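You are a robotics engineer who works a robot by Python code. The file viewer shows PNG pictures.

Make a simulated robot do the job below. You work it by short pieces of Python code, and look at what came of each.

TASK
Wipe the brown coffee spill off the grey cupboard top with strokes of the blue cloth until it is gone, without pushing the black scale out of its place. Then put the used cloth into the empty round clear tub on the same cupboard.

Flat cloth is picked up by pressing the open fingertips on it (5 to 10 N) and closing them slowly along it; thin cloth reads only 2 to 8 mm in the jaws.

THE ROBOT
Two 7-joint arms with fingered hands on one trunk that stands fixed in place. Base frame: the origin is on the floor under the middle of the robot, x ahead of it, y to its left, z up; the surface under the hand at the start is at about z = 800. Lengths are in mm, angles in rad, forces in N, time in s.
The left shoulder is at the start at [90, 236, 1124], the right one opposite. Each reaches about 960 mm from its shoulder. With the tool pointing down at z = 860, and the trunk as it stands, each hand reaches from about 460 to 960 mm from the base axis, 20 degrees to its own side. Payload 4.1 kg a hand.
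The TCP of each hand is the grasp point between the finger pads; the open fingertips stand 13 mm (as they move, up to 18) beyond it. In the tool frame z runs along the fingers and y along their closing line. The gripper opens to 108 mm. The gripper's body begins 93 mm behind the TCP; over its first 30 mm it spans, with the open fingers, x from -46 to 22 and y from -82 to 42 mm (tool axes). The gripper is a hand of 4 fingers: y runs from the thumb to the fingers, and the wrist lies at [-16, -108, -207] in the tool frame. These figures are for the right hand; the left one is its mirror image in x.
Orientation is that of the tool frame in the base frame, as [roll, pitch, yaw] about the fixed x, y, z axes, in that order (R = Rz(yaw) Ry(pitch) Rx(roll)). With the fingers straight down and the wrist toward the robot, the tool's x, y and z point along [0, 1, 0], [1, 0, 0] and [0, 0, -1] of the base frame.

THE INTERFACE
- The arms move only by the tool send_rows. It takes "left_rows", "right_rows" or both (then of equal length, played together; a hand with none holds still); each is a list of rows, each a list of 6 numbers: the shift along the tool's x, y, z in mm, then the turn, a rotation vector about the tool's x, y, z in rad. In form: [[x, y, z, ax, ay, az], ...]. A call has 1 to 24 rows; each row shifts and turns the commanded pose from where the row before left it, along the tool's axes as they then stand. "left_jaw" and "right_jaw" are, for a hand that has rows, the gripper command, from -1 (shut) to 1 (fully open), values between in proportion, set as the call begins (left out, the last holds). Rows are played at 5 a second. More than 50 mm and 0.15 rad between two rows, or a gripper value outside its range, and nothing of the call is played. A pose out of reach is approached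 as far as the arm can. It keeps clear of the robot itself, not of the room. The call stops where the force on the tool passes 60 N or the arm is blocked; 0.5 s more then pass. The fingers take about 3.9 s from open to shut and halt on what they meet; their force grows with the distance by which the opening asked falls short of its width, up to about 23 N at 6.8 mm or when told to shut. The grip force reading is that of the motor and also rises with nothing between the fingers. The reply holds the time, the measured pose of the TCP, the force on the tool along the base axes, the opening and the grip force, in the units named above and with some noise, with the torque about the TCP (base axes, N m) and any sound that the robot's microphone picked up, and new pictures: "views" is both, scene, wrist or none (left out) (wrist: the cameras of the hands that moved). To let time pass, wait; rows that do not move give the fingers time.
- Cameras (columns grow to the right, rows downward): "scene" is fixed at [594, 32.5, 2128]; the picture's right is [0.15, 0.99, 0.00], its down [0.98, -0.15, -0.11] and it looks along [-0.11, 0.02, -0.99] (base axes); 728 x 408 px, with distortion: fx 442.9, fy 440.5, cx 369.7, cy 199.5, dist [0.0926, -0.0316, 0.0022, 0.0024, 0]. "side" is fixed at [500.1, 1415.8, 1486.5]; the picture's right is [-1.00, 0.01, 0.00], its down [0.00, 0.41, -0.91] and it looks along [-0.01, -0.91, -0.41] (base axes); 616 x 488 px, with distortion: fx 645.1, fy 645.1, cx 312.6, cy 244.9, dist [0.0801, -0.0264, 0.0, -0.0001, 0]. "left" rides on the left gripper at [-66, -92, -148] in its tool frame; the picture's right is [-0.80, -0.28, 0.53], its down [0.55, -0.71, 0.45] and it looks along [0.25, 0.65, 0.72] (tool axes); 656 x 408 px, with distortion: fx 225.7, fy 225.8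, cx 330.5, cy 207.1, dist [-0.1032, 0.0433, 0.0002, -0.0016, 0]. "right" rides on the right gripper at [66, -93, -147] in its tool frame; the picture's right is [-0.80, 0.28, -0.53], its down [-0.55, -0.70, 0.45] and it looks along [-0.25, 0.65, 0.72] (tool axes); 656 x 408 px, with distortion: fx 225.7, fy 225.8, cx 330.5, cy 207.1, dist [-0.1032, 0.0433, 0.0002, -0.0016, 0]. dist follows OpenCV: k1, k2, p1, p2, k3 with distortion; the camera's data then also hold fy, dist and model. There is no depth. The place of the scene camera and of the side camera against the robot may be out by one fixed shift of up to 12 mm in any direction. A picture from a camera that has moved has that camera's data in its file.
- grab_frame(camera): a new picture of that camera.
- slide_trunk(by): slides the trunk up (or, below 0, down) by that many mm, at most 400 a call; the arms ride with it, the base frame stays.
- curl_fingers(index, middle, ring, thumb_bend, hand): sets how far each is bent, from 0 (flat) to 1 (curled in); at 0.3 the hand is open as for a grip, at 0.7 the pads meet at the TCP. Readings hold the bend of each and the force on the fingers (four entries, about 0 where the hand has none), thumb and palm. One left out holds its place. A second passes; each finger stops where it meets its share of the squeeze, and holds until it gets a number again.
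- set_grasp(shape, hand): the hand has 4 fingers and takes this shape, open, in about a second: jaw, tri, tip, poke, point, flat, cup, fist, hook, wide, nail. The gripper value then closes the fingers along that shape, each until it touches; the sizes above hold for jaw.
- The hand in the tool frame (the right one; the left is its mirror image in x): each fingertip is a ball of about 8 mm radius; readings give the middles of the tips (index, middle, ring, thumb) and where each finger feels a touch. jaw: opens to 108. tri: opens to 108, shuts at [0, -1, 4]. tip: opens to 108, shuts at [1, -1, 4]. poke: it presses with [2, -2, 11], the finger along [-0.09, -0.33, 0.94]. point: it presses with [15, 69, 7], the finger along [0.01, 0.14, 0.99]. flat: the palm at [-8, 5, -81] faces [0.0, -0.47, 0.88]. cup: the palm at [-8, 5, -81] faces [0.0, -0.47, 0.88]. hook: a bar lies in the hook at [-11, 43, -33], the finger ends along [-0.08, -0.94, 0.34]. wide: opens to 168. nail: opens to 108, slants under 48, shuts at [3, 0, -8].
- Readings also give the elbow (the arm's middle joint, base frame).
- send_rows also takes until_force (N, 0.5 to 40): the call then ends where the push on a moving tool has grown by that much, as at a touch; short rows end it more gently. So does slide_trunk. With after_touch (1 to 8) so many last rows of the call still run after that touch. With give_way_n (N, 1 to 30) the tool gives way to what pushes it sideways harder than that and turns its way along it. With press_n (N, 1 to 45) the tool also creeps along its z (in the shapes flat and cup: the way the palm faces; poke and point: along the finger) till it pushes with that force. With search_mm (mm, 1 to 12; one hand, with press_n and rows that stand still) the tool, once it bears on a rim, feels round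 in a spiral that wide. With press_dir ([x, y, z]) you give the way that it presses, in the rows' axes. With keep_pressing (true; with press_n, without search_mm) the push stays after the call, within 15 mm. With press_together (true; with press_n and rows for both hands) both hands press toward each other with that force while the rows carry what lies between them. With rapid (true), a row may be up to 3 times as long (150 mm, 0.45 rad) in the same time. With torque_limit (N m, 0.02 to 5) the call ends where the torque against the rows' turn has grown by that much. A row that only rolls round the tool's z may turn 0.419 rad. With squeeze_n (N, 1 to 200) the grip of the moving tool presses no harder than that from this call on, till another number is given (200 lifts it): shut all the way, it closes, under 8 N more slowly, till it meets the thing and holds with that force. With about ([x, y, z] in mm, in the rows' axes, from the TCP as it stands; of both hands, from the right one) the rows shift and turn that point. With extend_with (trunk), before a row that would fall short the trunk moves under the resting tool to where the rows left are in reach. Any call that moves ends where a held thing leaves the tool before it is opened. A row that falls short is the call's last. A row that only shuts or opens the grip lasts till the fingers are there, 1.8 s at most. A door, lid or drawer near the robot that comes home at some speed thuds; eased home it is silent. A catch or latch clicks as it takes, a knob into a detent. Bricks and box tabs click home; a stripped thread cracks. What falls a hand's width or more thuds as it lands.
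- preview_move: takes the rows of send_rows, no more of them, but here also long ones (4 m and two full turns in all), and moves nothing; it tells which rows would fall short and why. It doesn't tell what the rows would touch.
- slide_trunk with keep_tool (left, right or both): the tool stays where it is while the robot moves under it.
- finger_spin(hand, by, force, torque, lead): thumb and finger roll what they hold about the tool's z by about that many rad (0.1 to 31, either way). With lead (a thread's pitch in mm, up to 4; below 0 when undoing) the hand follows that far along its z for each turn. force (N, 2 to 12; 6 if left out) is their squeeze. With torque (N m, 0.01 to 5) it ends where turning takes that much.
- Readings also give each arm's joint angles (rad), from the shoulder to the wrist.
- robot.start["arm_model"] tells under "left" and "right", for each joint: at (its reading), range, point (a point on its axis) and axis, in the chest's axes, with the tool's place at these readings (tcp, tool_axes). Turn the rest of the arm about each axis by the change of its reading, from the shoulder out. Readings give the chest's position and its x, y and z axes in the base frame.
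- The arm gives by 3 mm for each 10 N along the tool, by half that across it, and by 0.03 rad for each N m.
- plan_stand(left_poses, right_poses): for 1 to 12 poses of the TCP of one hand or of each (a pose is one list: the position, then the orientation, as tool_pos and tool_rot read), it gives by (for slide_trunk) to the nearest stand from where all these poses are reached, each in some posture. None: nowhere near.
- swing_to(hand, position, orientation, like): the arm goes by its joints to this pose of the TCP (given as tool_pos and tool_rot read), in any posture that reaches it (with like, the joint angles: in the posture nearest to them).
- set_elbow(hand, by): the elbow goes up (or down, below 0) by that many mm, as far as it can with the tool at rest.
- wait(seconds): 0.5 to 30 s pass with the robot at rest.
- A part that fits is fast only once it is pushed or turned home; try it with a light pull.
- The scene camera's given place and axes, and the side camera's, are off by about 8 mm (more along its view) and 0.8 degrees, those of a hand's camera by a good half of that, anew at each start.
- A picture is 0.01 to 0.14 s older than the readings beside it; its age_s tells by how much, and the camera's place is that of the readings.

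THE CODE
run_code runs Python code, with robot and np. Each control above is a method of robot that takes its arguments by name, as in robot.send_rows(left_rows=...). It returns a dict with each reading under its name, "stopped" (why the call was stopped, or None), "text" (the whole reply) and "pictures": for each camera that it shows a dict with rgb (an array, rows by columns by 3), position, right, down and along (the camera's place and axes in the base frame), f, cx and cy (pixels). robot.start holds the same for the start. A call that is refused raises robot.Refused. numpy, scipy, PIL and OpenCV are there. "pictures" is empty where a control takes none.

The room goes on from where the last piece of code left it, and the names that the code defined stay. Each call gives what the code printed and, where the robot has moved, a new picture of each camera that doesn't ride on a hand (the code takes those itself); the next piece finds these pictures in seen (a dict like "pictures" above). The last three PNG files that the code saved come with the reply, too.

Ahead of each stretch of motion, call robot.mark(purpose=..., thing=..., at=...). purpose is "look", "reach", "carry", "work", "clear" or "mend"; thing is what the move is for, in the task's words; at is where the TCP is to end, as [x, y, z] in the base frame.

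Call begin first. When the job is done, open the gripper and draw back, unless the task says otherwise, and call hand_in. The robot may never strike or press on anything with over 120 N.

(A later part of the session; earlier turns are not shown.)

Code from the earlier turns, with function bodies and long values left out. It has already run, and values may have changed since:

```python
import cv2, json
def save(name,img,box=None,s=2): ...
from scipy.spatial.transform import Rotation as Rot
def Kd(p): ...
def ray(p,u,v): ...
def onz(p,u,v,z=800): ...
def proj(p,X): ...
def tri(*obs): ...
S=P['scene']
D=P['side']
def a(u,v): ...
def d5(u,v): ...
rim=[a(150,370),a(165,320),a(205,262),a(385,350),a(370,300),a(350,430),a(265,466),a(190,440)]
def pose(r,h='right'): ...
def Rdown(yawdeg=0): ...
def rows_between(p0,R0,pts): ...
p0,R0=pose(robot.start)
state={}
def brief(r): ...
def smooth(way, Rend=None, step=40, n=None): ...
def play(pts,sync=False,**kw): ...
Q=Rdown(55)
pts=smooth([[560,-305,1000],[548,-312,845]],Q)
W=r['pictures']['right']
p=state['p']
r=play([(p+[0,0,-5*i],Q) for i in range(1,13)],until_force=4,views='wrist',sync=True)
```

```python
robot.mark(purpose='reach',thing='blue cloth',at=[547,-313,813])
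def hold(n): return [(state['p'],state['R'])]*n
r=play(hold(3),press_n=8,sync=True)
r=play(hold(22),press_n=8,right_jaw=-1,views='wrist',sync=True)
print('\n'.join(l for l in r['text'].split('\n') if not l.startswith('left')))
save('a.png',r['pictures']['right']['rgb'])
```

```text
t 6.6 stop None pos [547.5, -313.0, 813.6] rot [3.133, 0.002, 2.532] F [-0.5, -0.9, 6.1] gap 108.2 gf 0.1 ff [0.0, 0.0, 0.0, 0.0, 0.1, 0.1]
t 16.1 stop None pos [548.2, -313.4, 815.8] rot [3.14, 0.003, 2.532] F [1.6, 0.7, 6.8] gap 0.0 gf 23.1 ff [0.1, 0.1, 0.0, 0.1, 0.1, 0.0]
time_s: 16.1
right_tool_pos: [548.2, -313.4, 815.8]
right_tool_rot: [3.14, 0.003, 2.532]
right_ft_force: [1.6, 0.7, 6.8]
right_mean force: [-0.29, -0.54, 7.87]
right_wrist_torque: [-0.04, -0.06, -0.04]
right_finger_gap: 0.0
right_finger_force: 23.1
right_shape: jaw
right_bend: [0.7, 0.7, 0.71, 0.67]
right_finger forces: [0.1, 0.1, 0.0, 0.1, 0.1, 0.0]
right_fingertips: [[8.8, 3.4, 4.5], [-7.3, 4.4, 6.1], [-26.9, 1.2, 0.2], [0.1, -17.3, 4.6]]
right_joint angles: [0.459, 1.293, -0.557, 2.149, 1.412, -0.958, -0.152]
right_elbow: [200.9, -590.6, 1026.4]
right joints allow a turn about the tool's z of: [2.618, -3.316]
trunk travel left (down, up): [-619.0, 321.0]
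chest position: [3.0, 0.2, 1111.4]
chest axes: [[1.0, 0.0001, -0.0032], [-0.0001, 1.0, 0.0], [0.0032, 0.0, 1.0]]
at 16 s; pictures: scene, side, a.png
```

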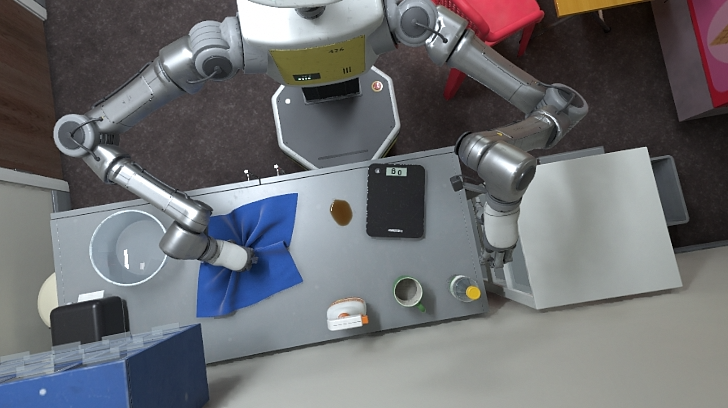

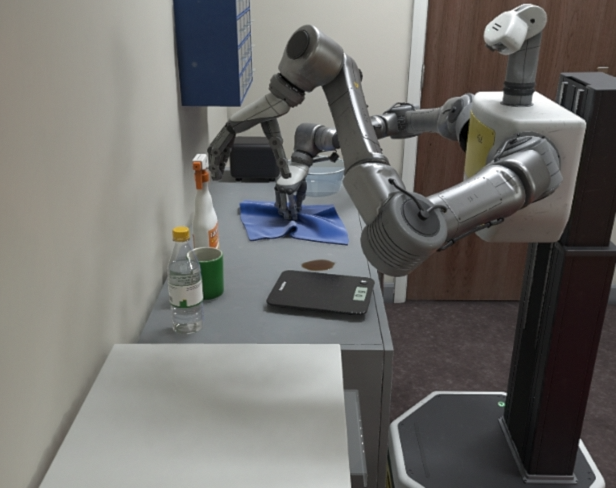

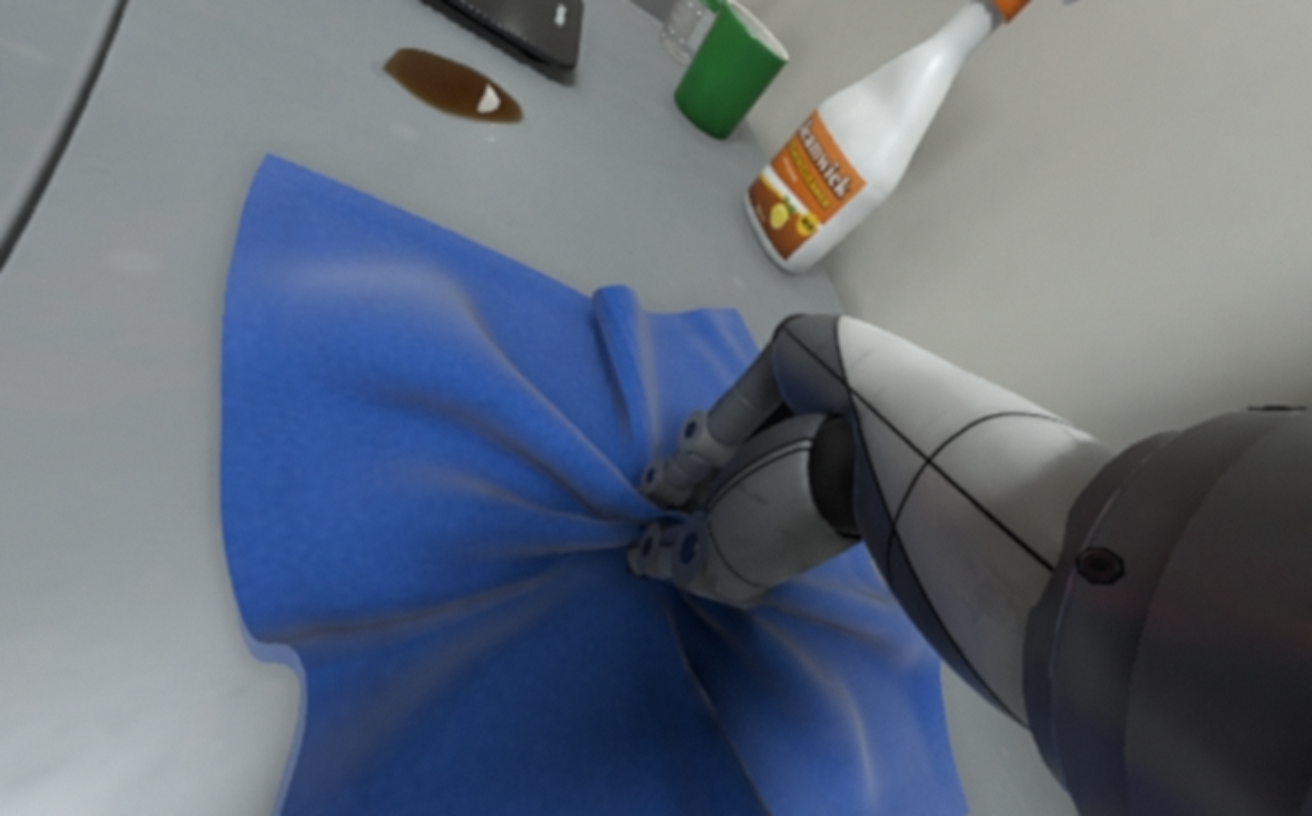

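```python
robot.mark(purpose='carry',thing='blue cloth',at=[500,-200,1030])
pts=smooth([[548,-313,930],[500,-200,1030]],Q,step=28)
print(len(pts))
r=play(pts,views='both')
save('a.png',r['pictures']['right']['rgb'])
print(r['pictures'].keys())
save('b.png',robot.grab_frame(camera='side')['pictures']['side']['rgb'],(150,60,420,330),4)
```

```text
14
t 19.6 stop None pos [496.6, -198.8, 1028.4] rot [3.138, 0.001, 2.53] F [0.3, 1.2, -0.2] gap 0.0 gf 23.4 ff [0.0, 0.0, 0.0, 0.0, 0.1, 0.0]
dict_keys(['scene', 'right'])
at 20 s; pictures: scene, side, a.png, b.png
```

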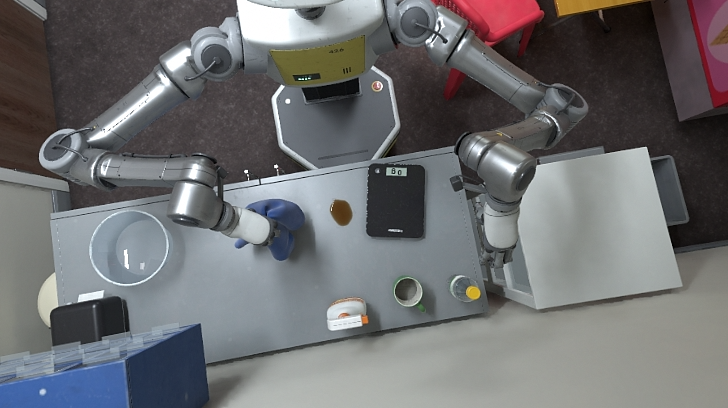

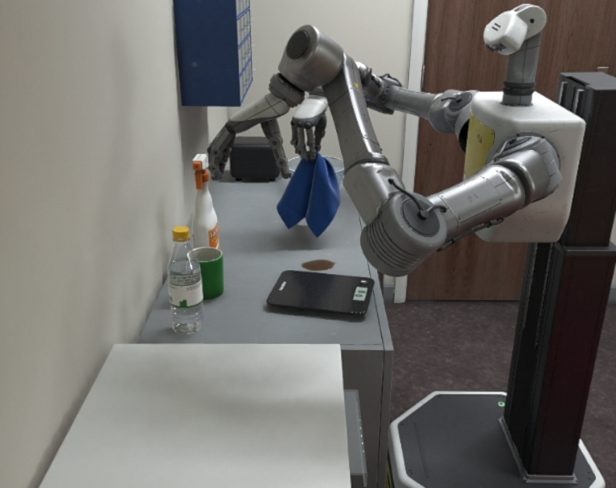

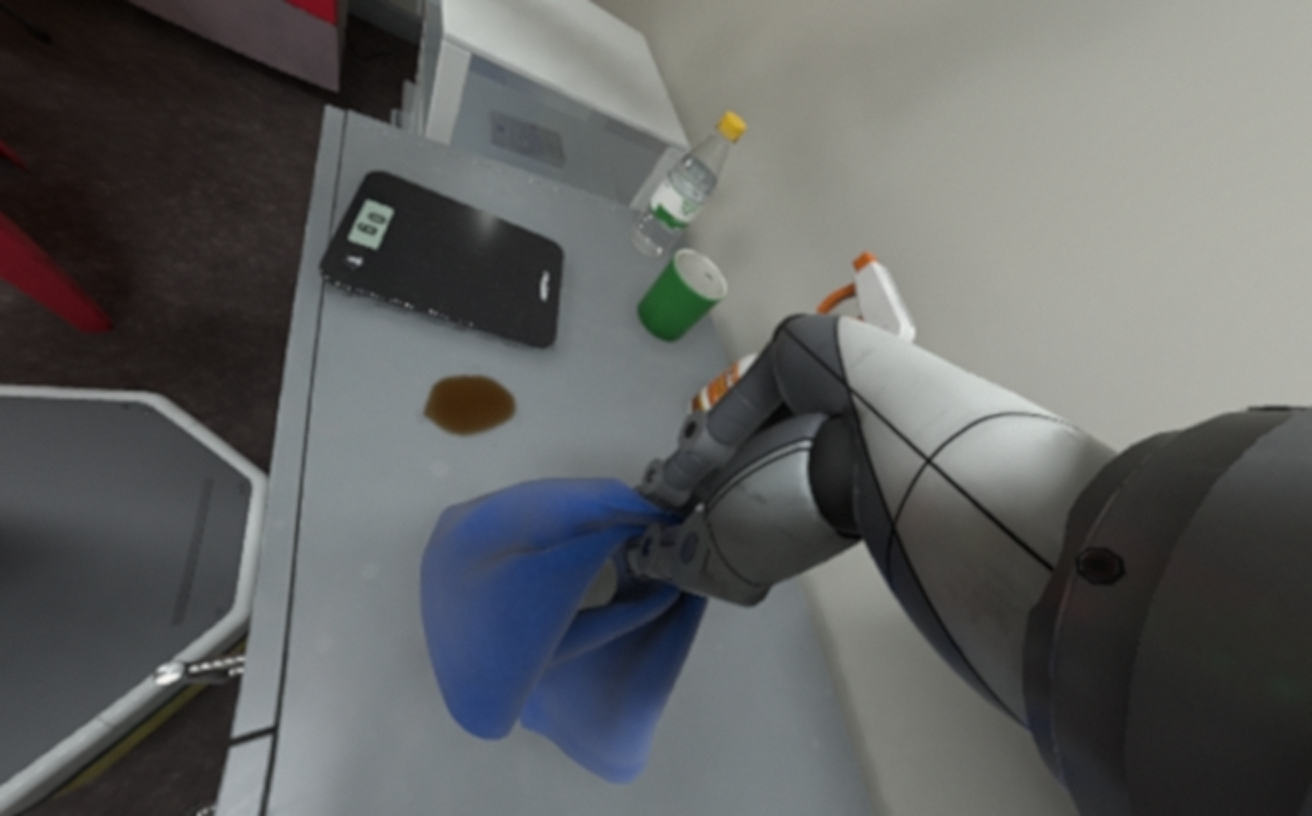

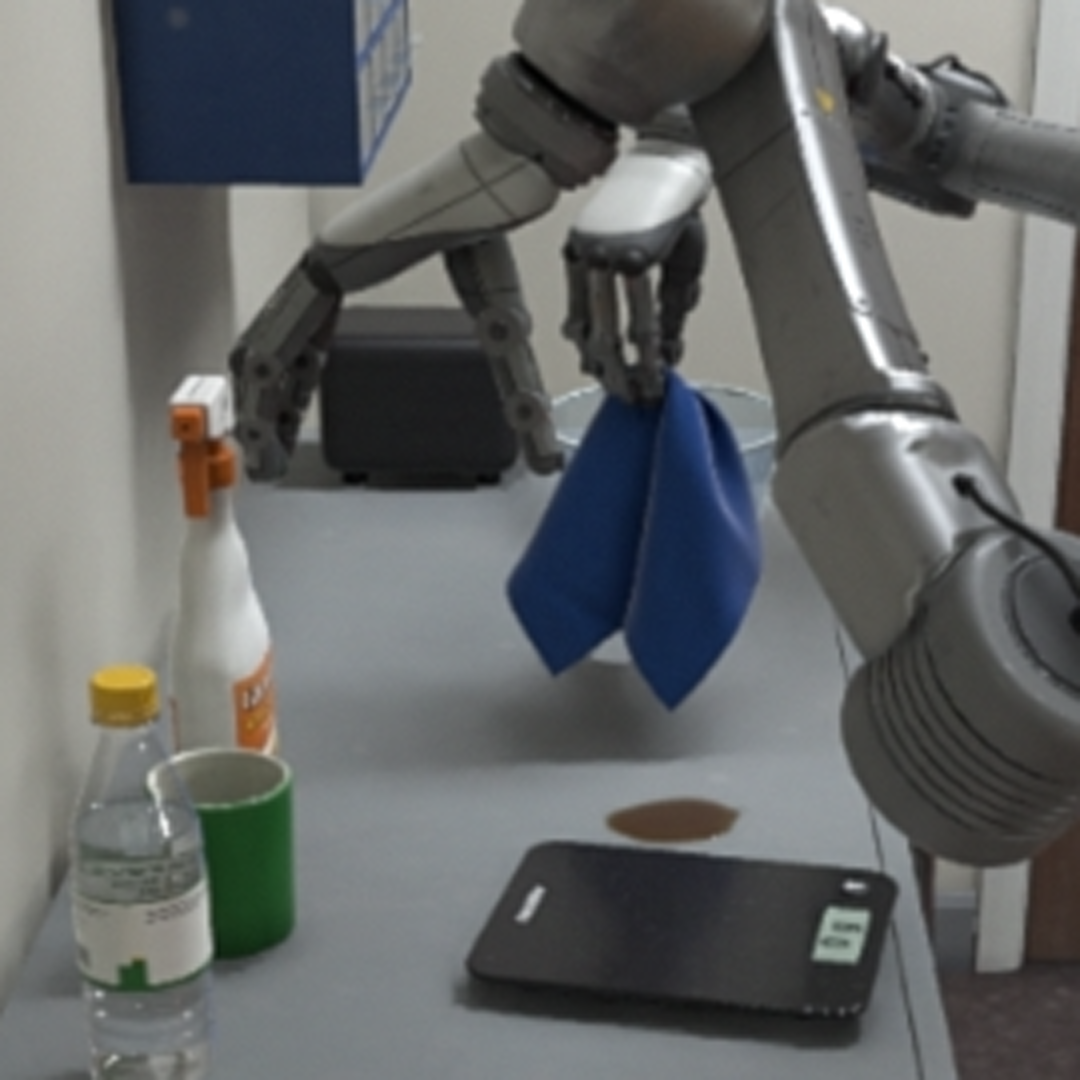

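```python
def grab(c): return robot.grab_frame(camera=c)['pictures'][c]
def ortho(p,z=800,xr=(300,700),yr=(-300,260),s=2,grid=True):
    xs=np.arange(xr[0],xr[1],1/s);ys=np.arange(yr[0],yr[1],1/s)
    X,Y=np.meshgrid(xs,ys,indexing='ij')
    Pn=np.c_[X.ravel(),Y.ravel(),np.full(X.size,z)]-p['position']
    C=Pn@np.array([p['right'],p['down'],p['along']]).T
    x=C[:,0]/C[:,2];y=C[:,1]/C[:,2];k1,k2,p1,p2,k3=p['dist'];r2=x*x+y*y;f=1+k1*r2+k2*r2*r2
    u=(x*f+2*p1*x*y+p2*(r2+2*x*x))*p['f']+p['cx'];v=(y*f+p1*(r2+2*y*y)+2*p2*x*y)*p['fy']+p['cy']
    u[C[:,2]<=0]=-10
    im=cv2.remap(p['rgb'],u.reshape(X.shape).astype('f4'),v.reshape(X.shape).astype('f4'),cv2.INTER_CUBIC)
    if grid:
        for gx in range(int(np.ceil(xr[0]/50)*50),xr[1],50):
            cv2.putText(im,str(gx),(2,int((gx-xr[0])*s)+4),0,.45,(255,255,0),1)
            for gy in range(int(np.ceil(yr[0]/50)*50),yr[1],50):
                cv2.drawMarker(im,(int((gy-yr[0])*s),int((gx-xr[0])*s)),(255,255,0),cv2.MARKER_CROSS,5,1)
        for gy in range(int(np.ceil(yr[0]/50)*50),yr[1],50): cv2.putText(im,str(gy),(int((gy-yr[0])*s)-15,22),0,.45,(255,255,0),1)
    return im
W2=grab('right');S2=grab('scene');L2=grab('left');D2=grab('side')
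save('a.png',ortho(W2),s=1);save('b.png',ortho(S2),s=1);save('c.png',ortho(L2),s=1)
```

```text
at 22 s; pictures: a.png, b.png, c.png
```

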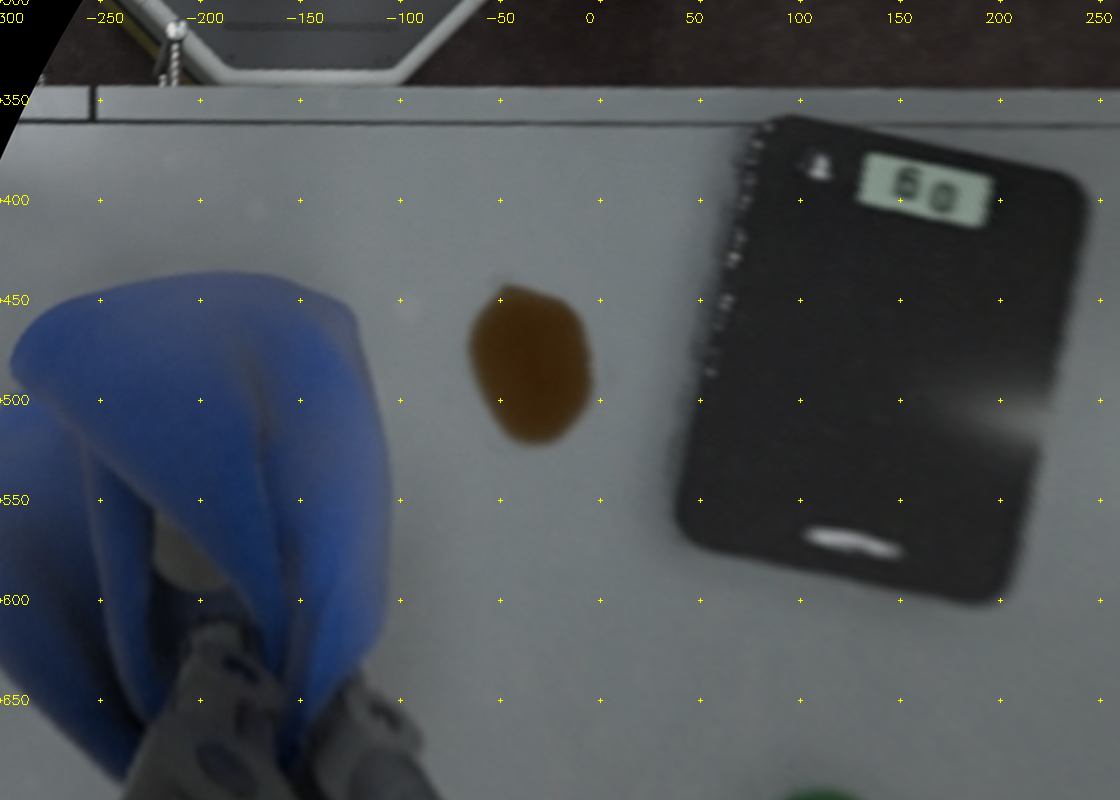

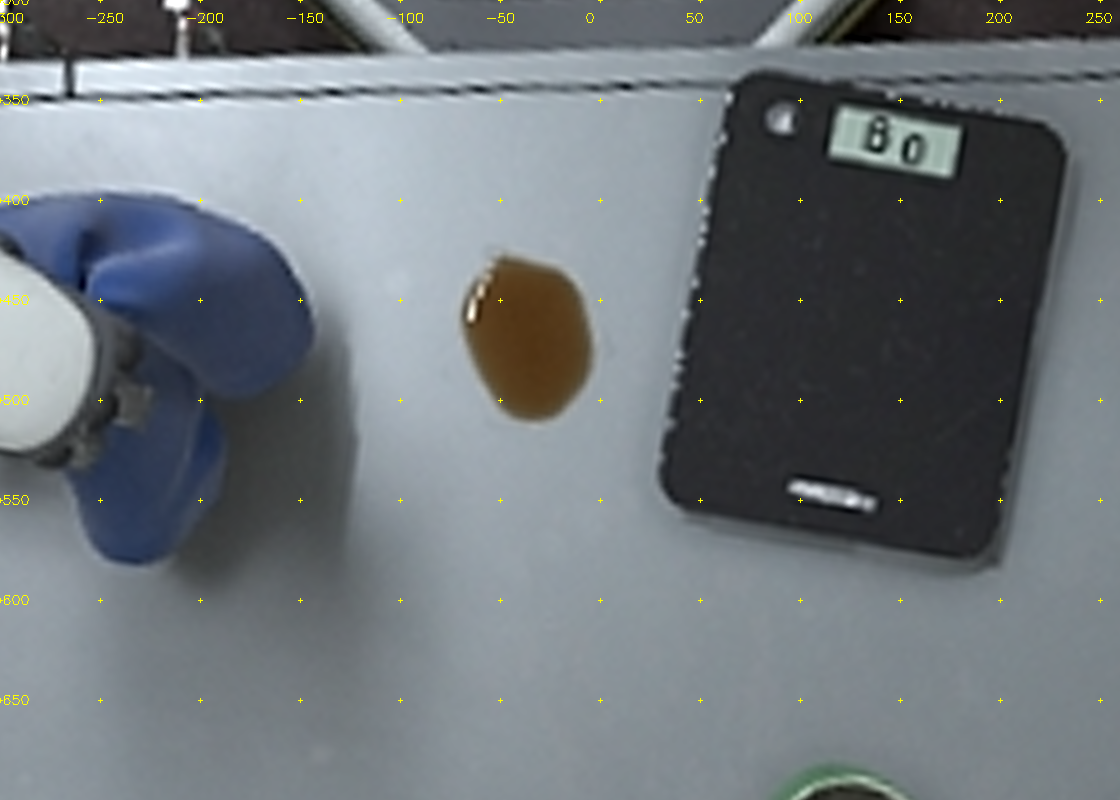

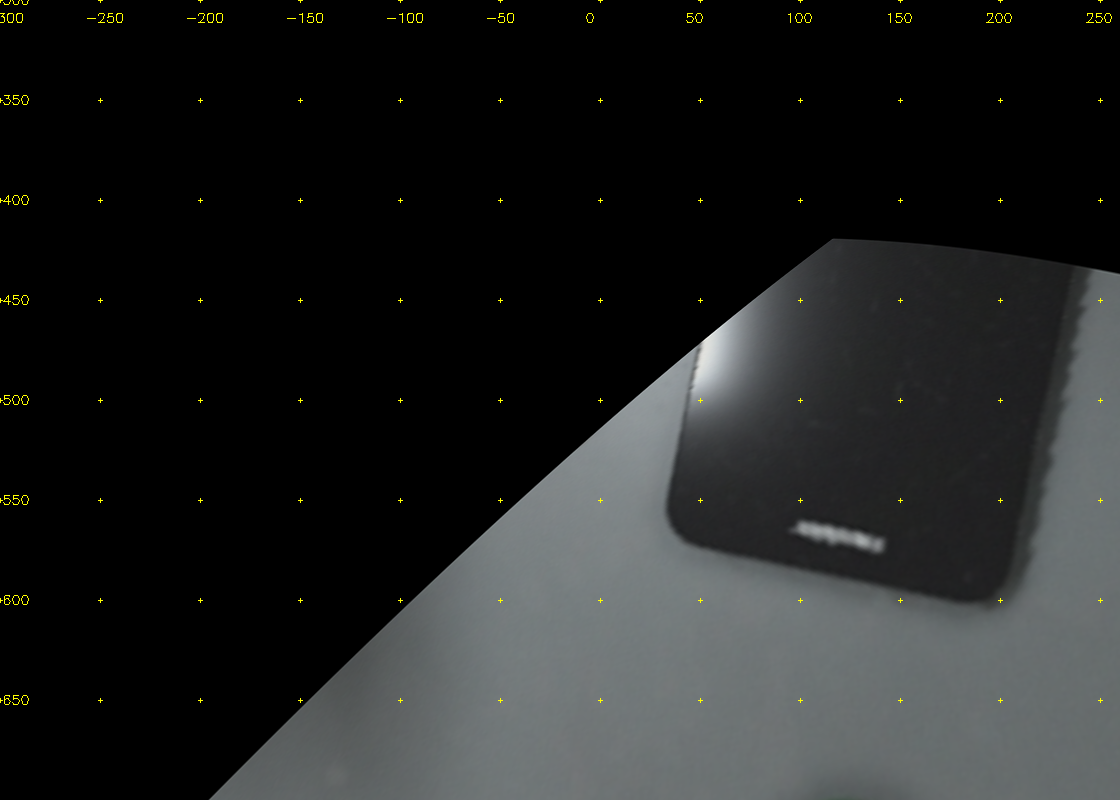

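```python
robot.mark(purpose='carry',thing='blue cloth',at=[478,-50,825])
pts=smooth([[492,-160,1000],[480,-60,930],[478,-50,850]],Q,step=28)
print(len(pts))
r=play(pts,views='wrist')
def look(side=(150,120,420,350)):
    global Wn,Sn,Dn
    Wn=grab('right');Sn=grab('scene');Dn=grab('side')
    save('a.png',Wn['rgb']);save('b.png',Dn['rgb'],side,4);save('c.png',ortho(Sn),s=1)
look()
```

```text
13
t 25.9 stop None pos [475.4, -49.0, 845.9] rot [3.141, 0.001, 2.532] F [0.2, 0.1, 1.7] gap 0.0 gf 23.1 ff [0.0, 0.0, 0.0, 0.0, 0.0, 0.0]
at 26 s; pictures: scene, side, a.png, b.png, c.png
```

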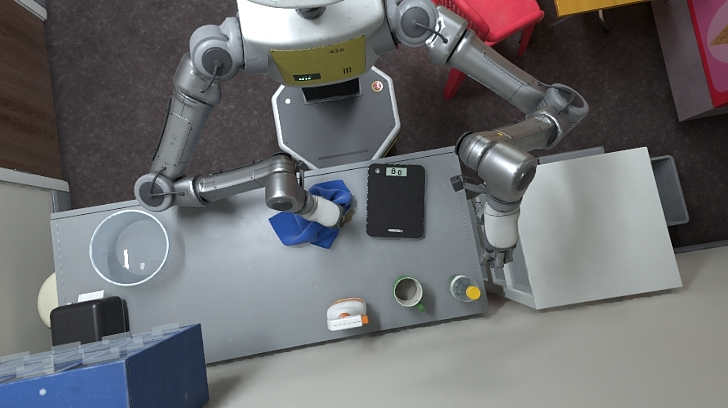

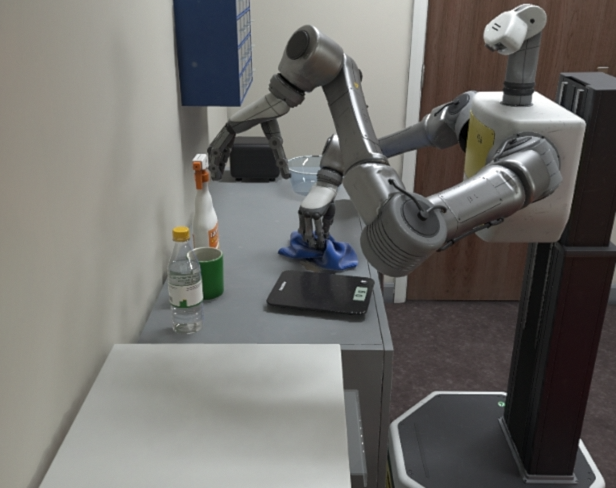

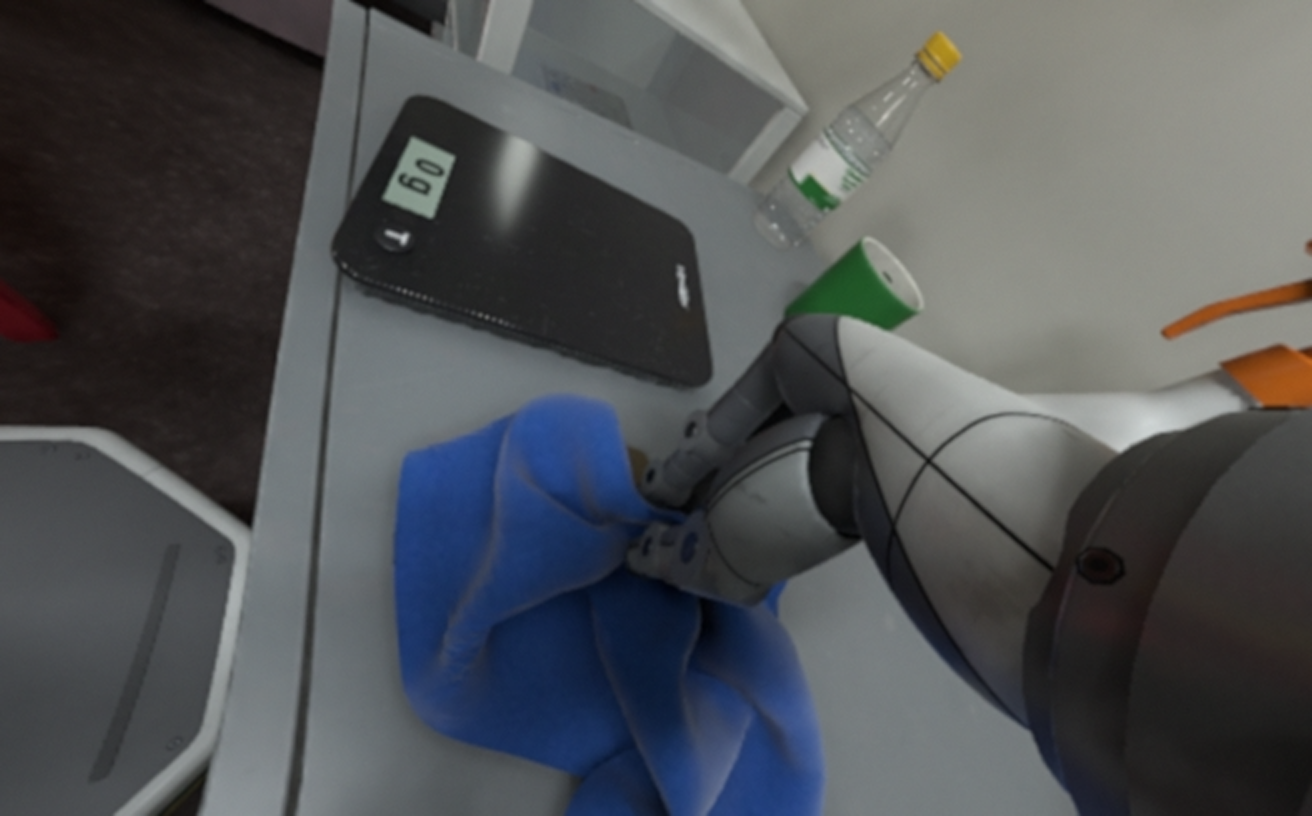

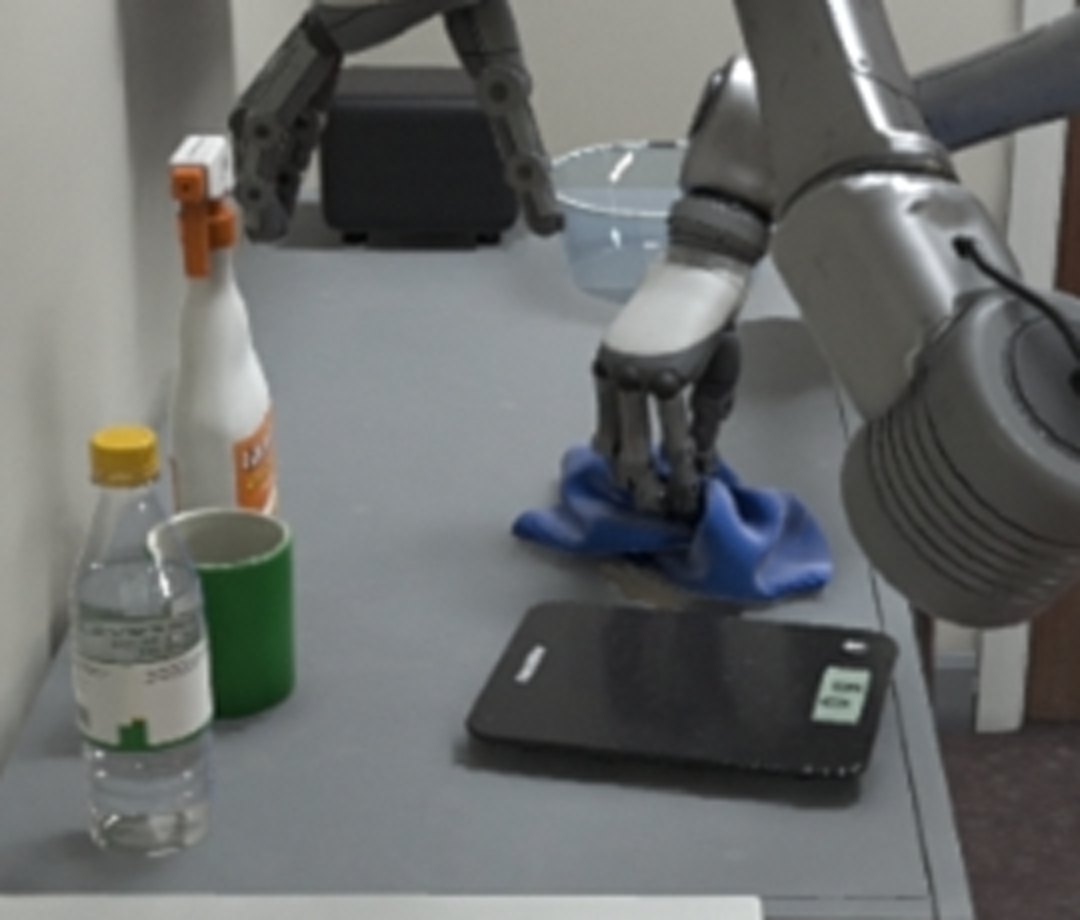

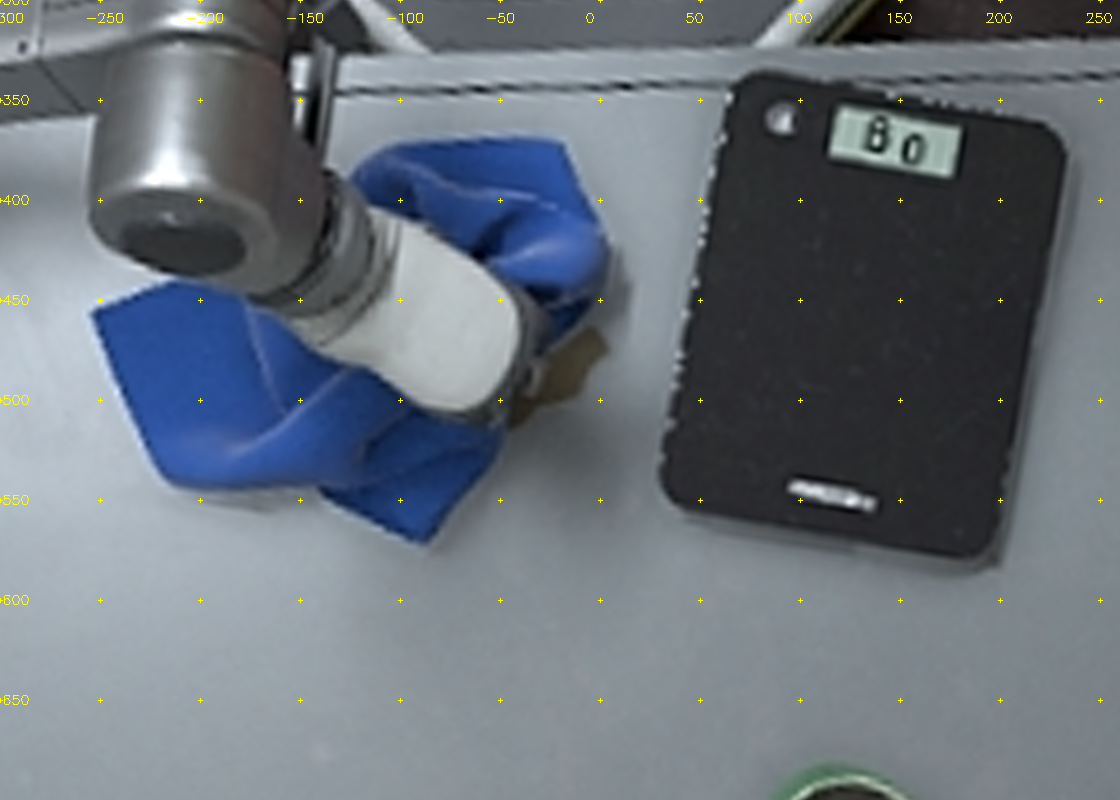

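```python
state['p']=pose(state['r'])[0]
robot.mark(purpose='work',thing='wipe the coffee spill with the blue cloth',at=[555,-50,822])
p=state['p']
r=play([(p+[0,0,-5*i],Q) for i in range(1,7)],until_force=4,sync=True)
def stroke(way,step=18,press=6,**kw):
    z=state['p'][2]
    pts=smooth([[w[0],w[1],z] for w in way],step=step)
    return play(pts,press_n=press,sync=True,**kw)
r=stroke([[555,-50]])
look()
```

```text
t 27.3 stop stopped in row 4 (right hand): the force on the tool changed by as much as was asked; the commanded pose now lies on the row's line, as far along as the tool got pos [476.6, -49.1, 836.4] rot [3.141, 0.002, 2.53] F [-0.1, -0.1, 3.4] gap 0.0 gf 22.9 ff [0.1, 0.0, 0.0, 0.0, 0.0, 0.0]
t 29.2 stop None pos [554.6, -49.5, 834.3] rot [3.141, 0.001, 2.53] F [-1.7, 0.2, 4.7] gap 0.0 gf 23.4 ff [0.1, 0.0, 0.1, 0.0, 0.1, 0.0]
at 29 s; pictures: scene, side, a.png, b.png, c.png
```

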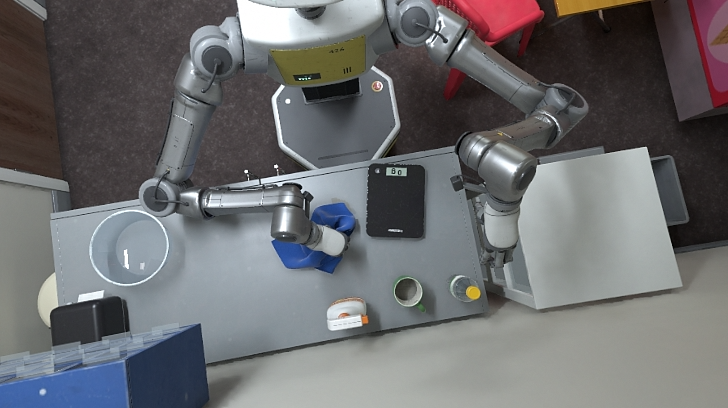

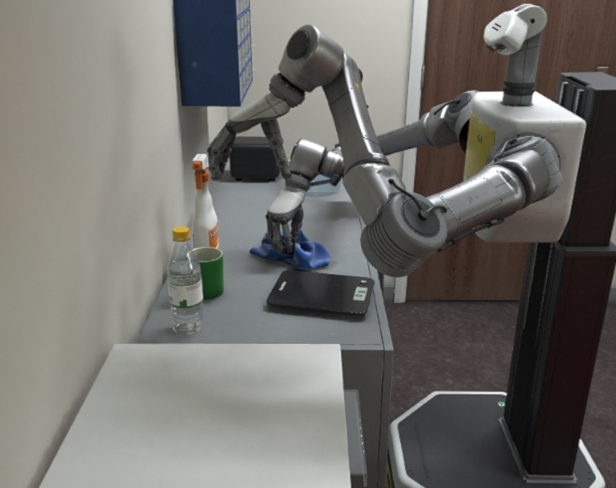

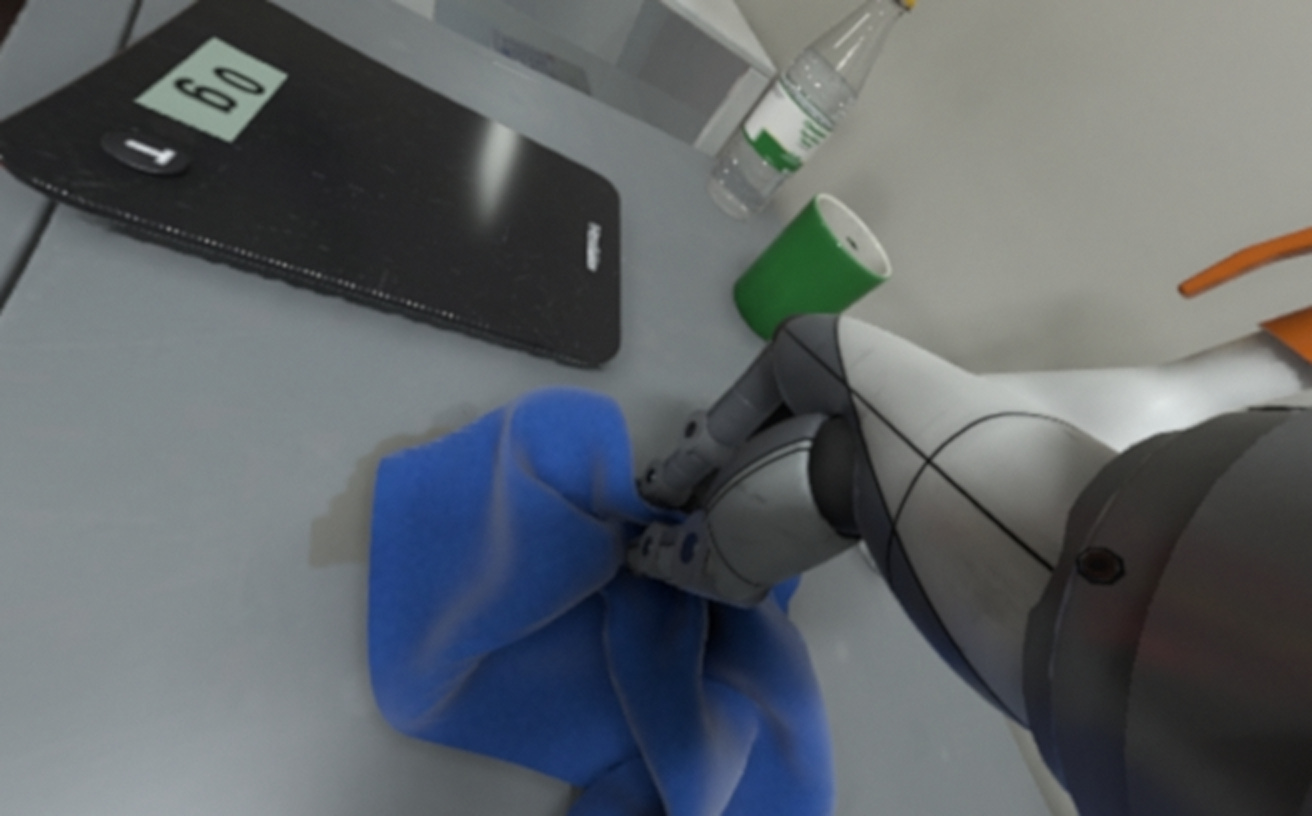

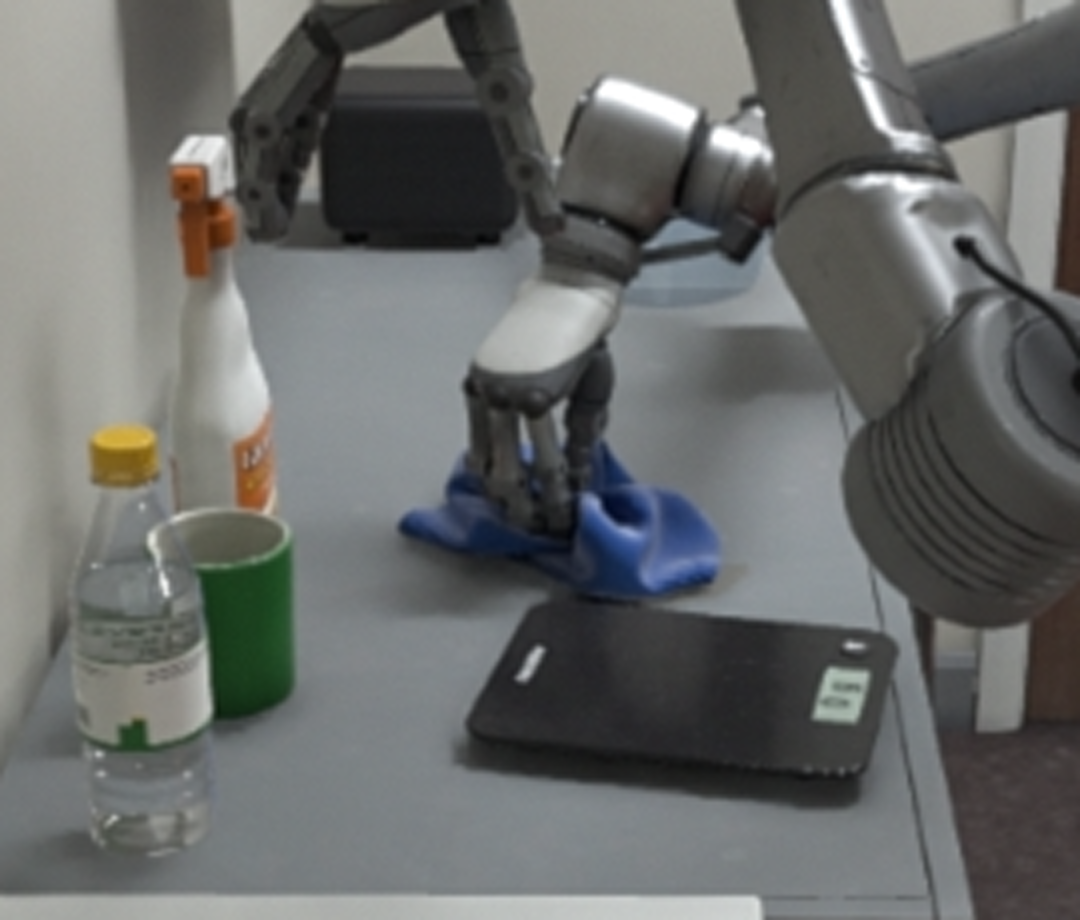

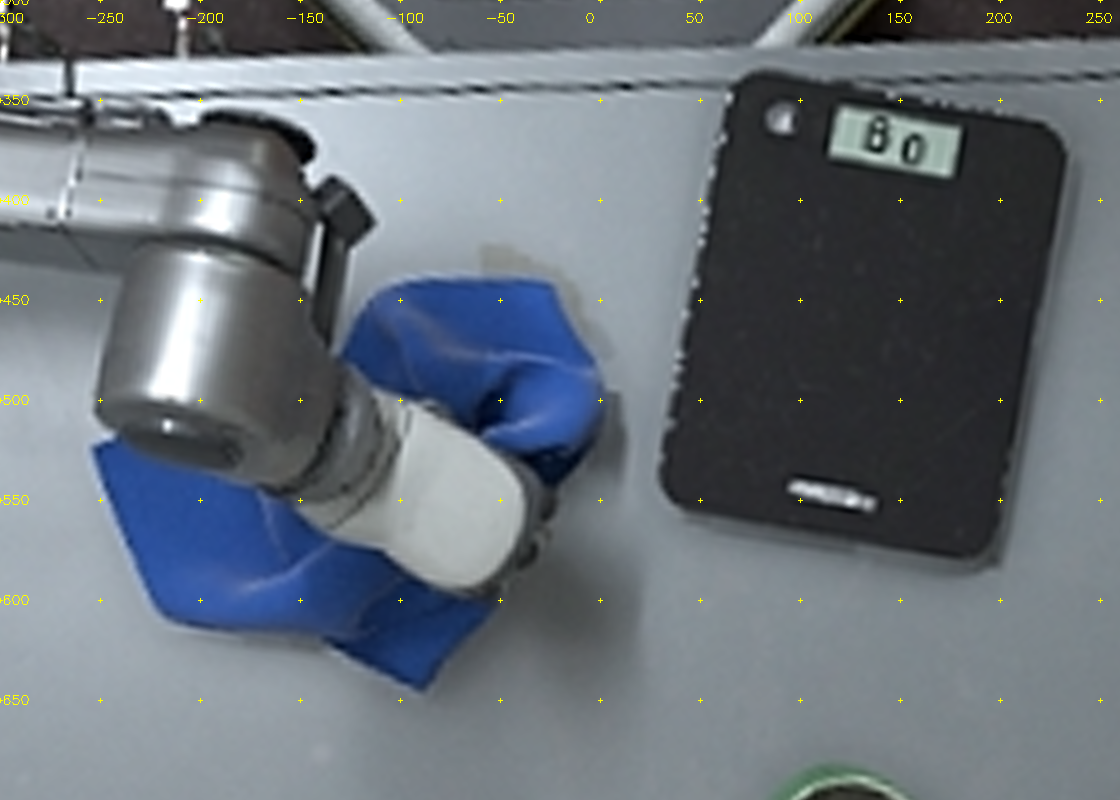

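```python
from scipy.interpolate import CubicSpline
def path(way,step=18,rad=2):
    # rounded polyline in the plane, at the present height
    z=state['p'][2]
    C=np.array([state['p'][:2]]+[np.array(w,float) for w in way])
    s=np.r_[0,np.cumsum(np.linalg.norm(np.diff(C,axis=0),axis=1))]
    n=int(np.ceil(s[-1]/step));t=np.linspace(0,s[-1],n+1)[1:]
    return [(np.array([np.interp(u,s,C[:,0]),np.interp(u,s,C[:,1]),z]),state['R']) for u in t]
def flat(way): return [(np.array([w[0],w[1],state['p'][2]],float),state['R']) for w in way]
A=[(550,-38),(536,-25),(515,-18),(490,-13),(465,-10),(442,-9),(425,-12),(419,-21),(425,-29),(443,-31),(467,-32),(492,-33),(517,-34),(537,-36),(546,-43),(538,-50),(518,-51),(493,-51),(468,-50),(443,-50),(425,-51),(419,-58)]
B=[(425,-65),(443,-67),(467,-67),(492,-67),(517,-67),(542,-70),(562,-78),(578,-94),(586,-114),(588,-130)]
print(robot.preview_move(right_rows=rows_between(state['p'],state['R'],flat(A+B[:2])))['text'])
pv=robot.preview_move(right_rows=rows_between(state['p'],state['R'],flat(A+B[:2])))['text']
if 'every row' in pv:
    robot.mark(purpose='work',thing='wipe the coffee spill with the blue cloth',at=[588,-130,832])
    r=play(flat(A),press_n=7,sync=True)
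    if not r['stopped']: r=play(flat(B),press_n=7,sync=True)
    look()
```

```text
every row is in reach
right fingertips at the last pose, as now bent (base frame): [[438.0, -61.0, 828.0], [452.0, -68.0, 826.0], [466.0, -83.0, 832.0], [434.0, -82.0, 827.0]]
t 34.0 stop None pos [426.8, -52.0, 833.0] rot [3.14, 0.002, 2.534] F [-0.7, -2.6, 5.8] gap 0.0 gf 23.4 ff [0.0, 0.0, 0.1, 0.0, 0.0, 0.0]
t 34.8 stop None pos [427.6, -53.3, 832.0] rot [-3.141, 0.001, 2.534] F [-1.9, 0.1, 7.8] gap 0.0 gf 23.2 ff [0.1, 0.0, 0.0, 0.0, 0.1, 0.0]
at 35 s; pictures: scene, side, a.png, b.png, c.png
```

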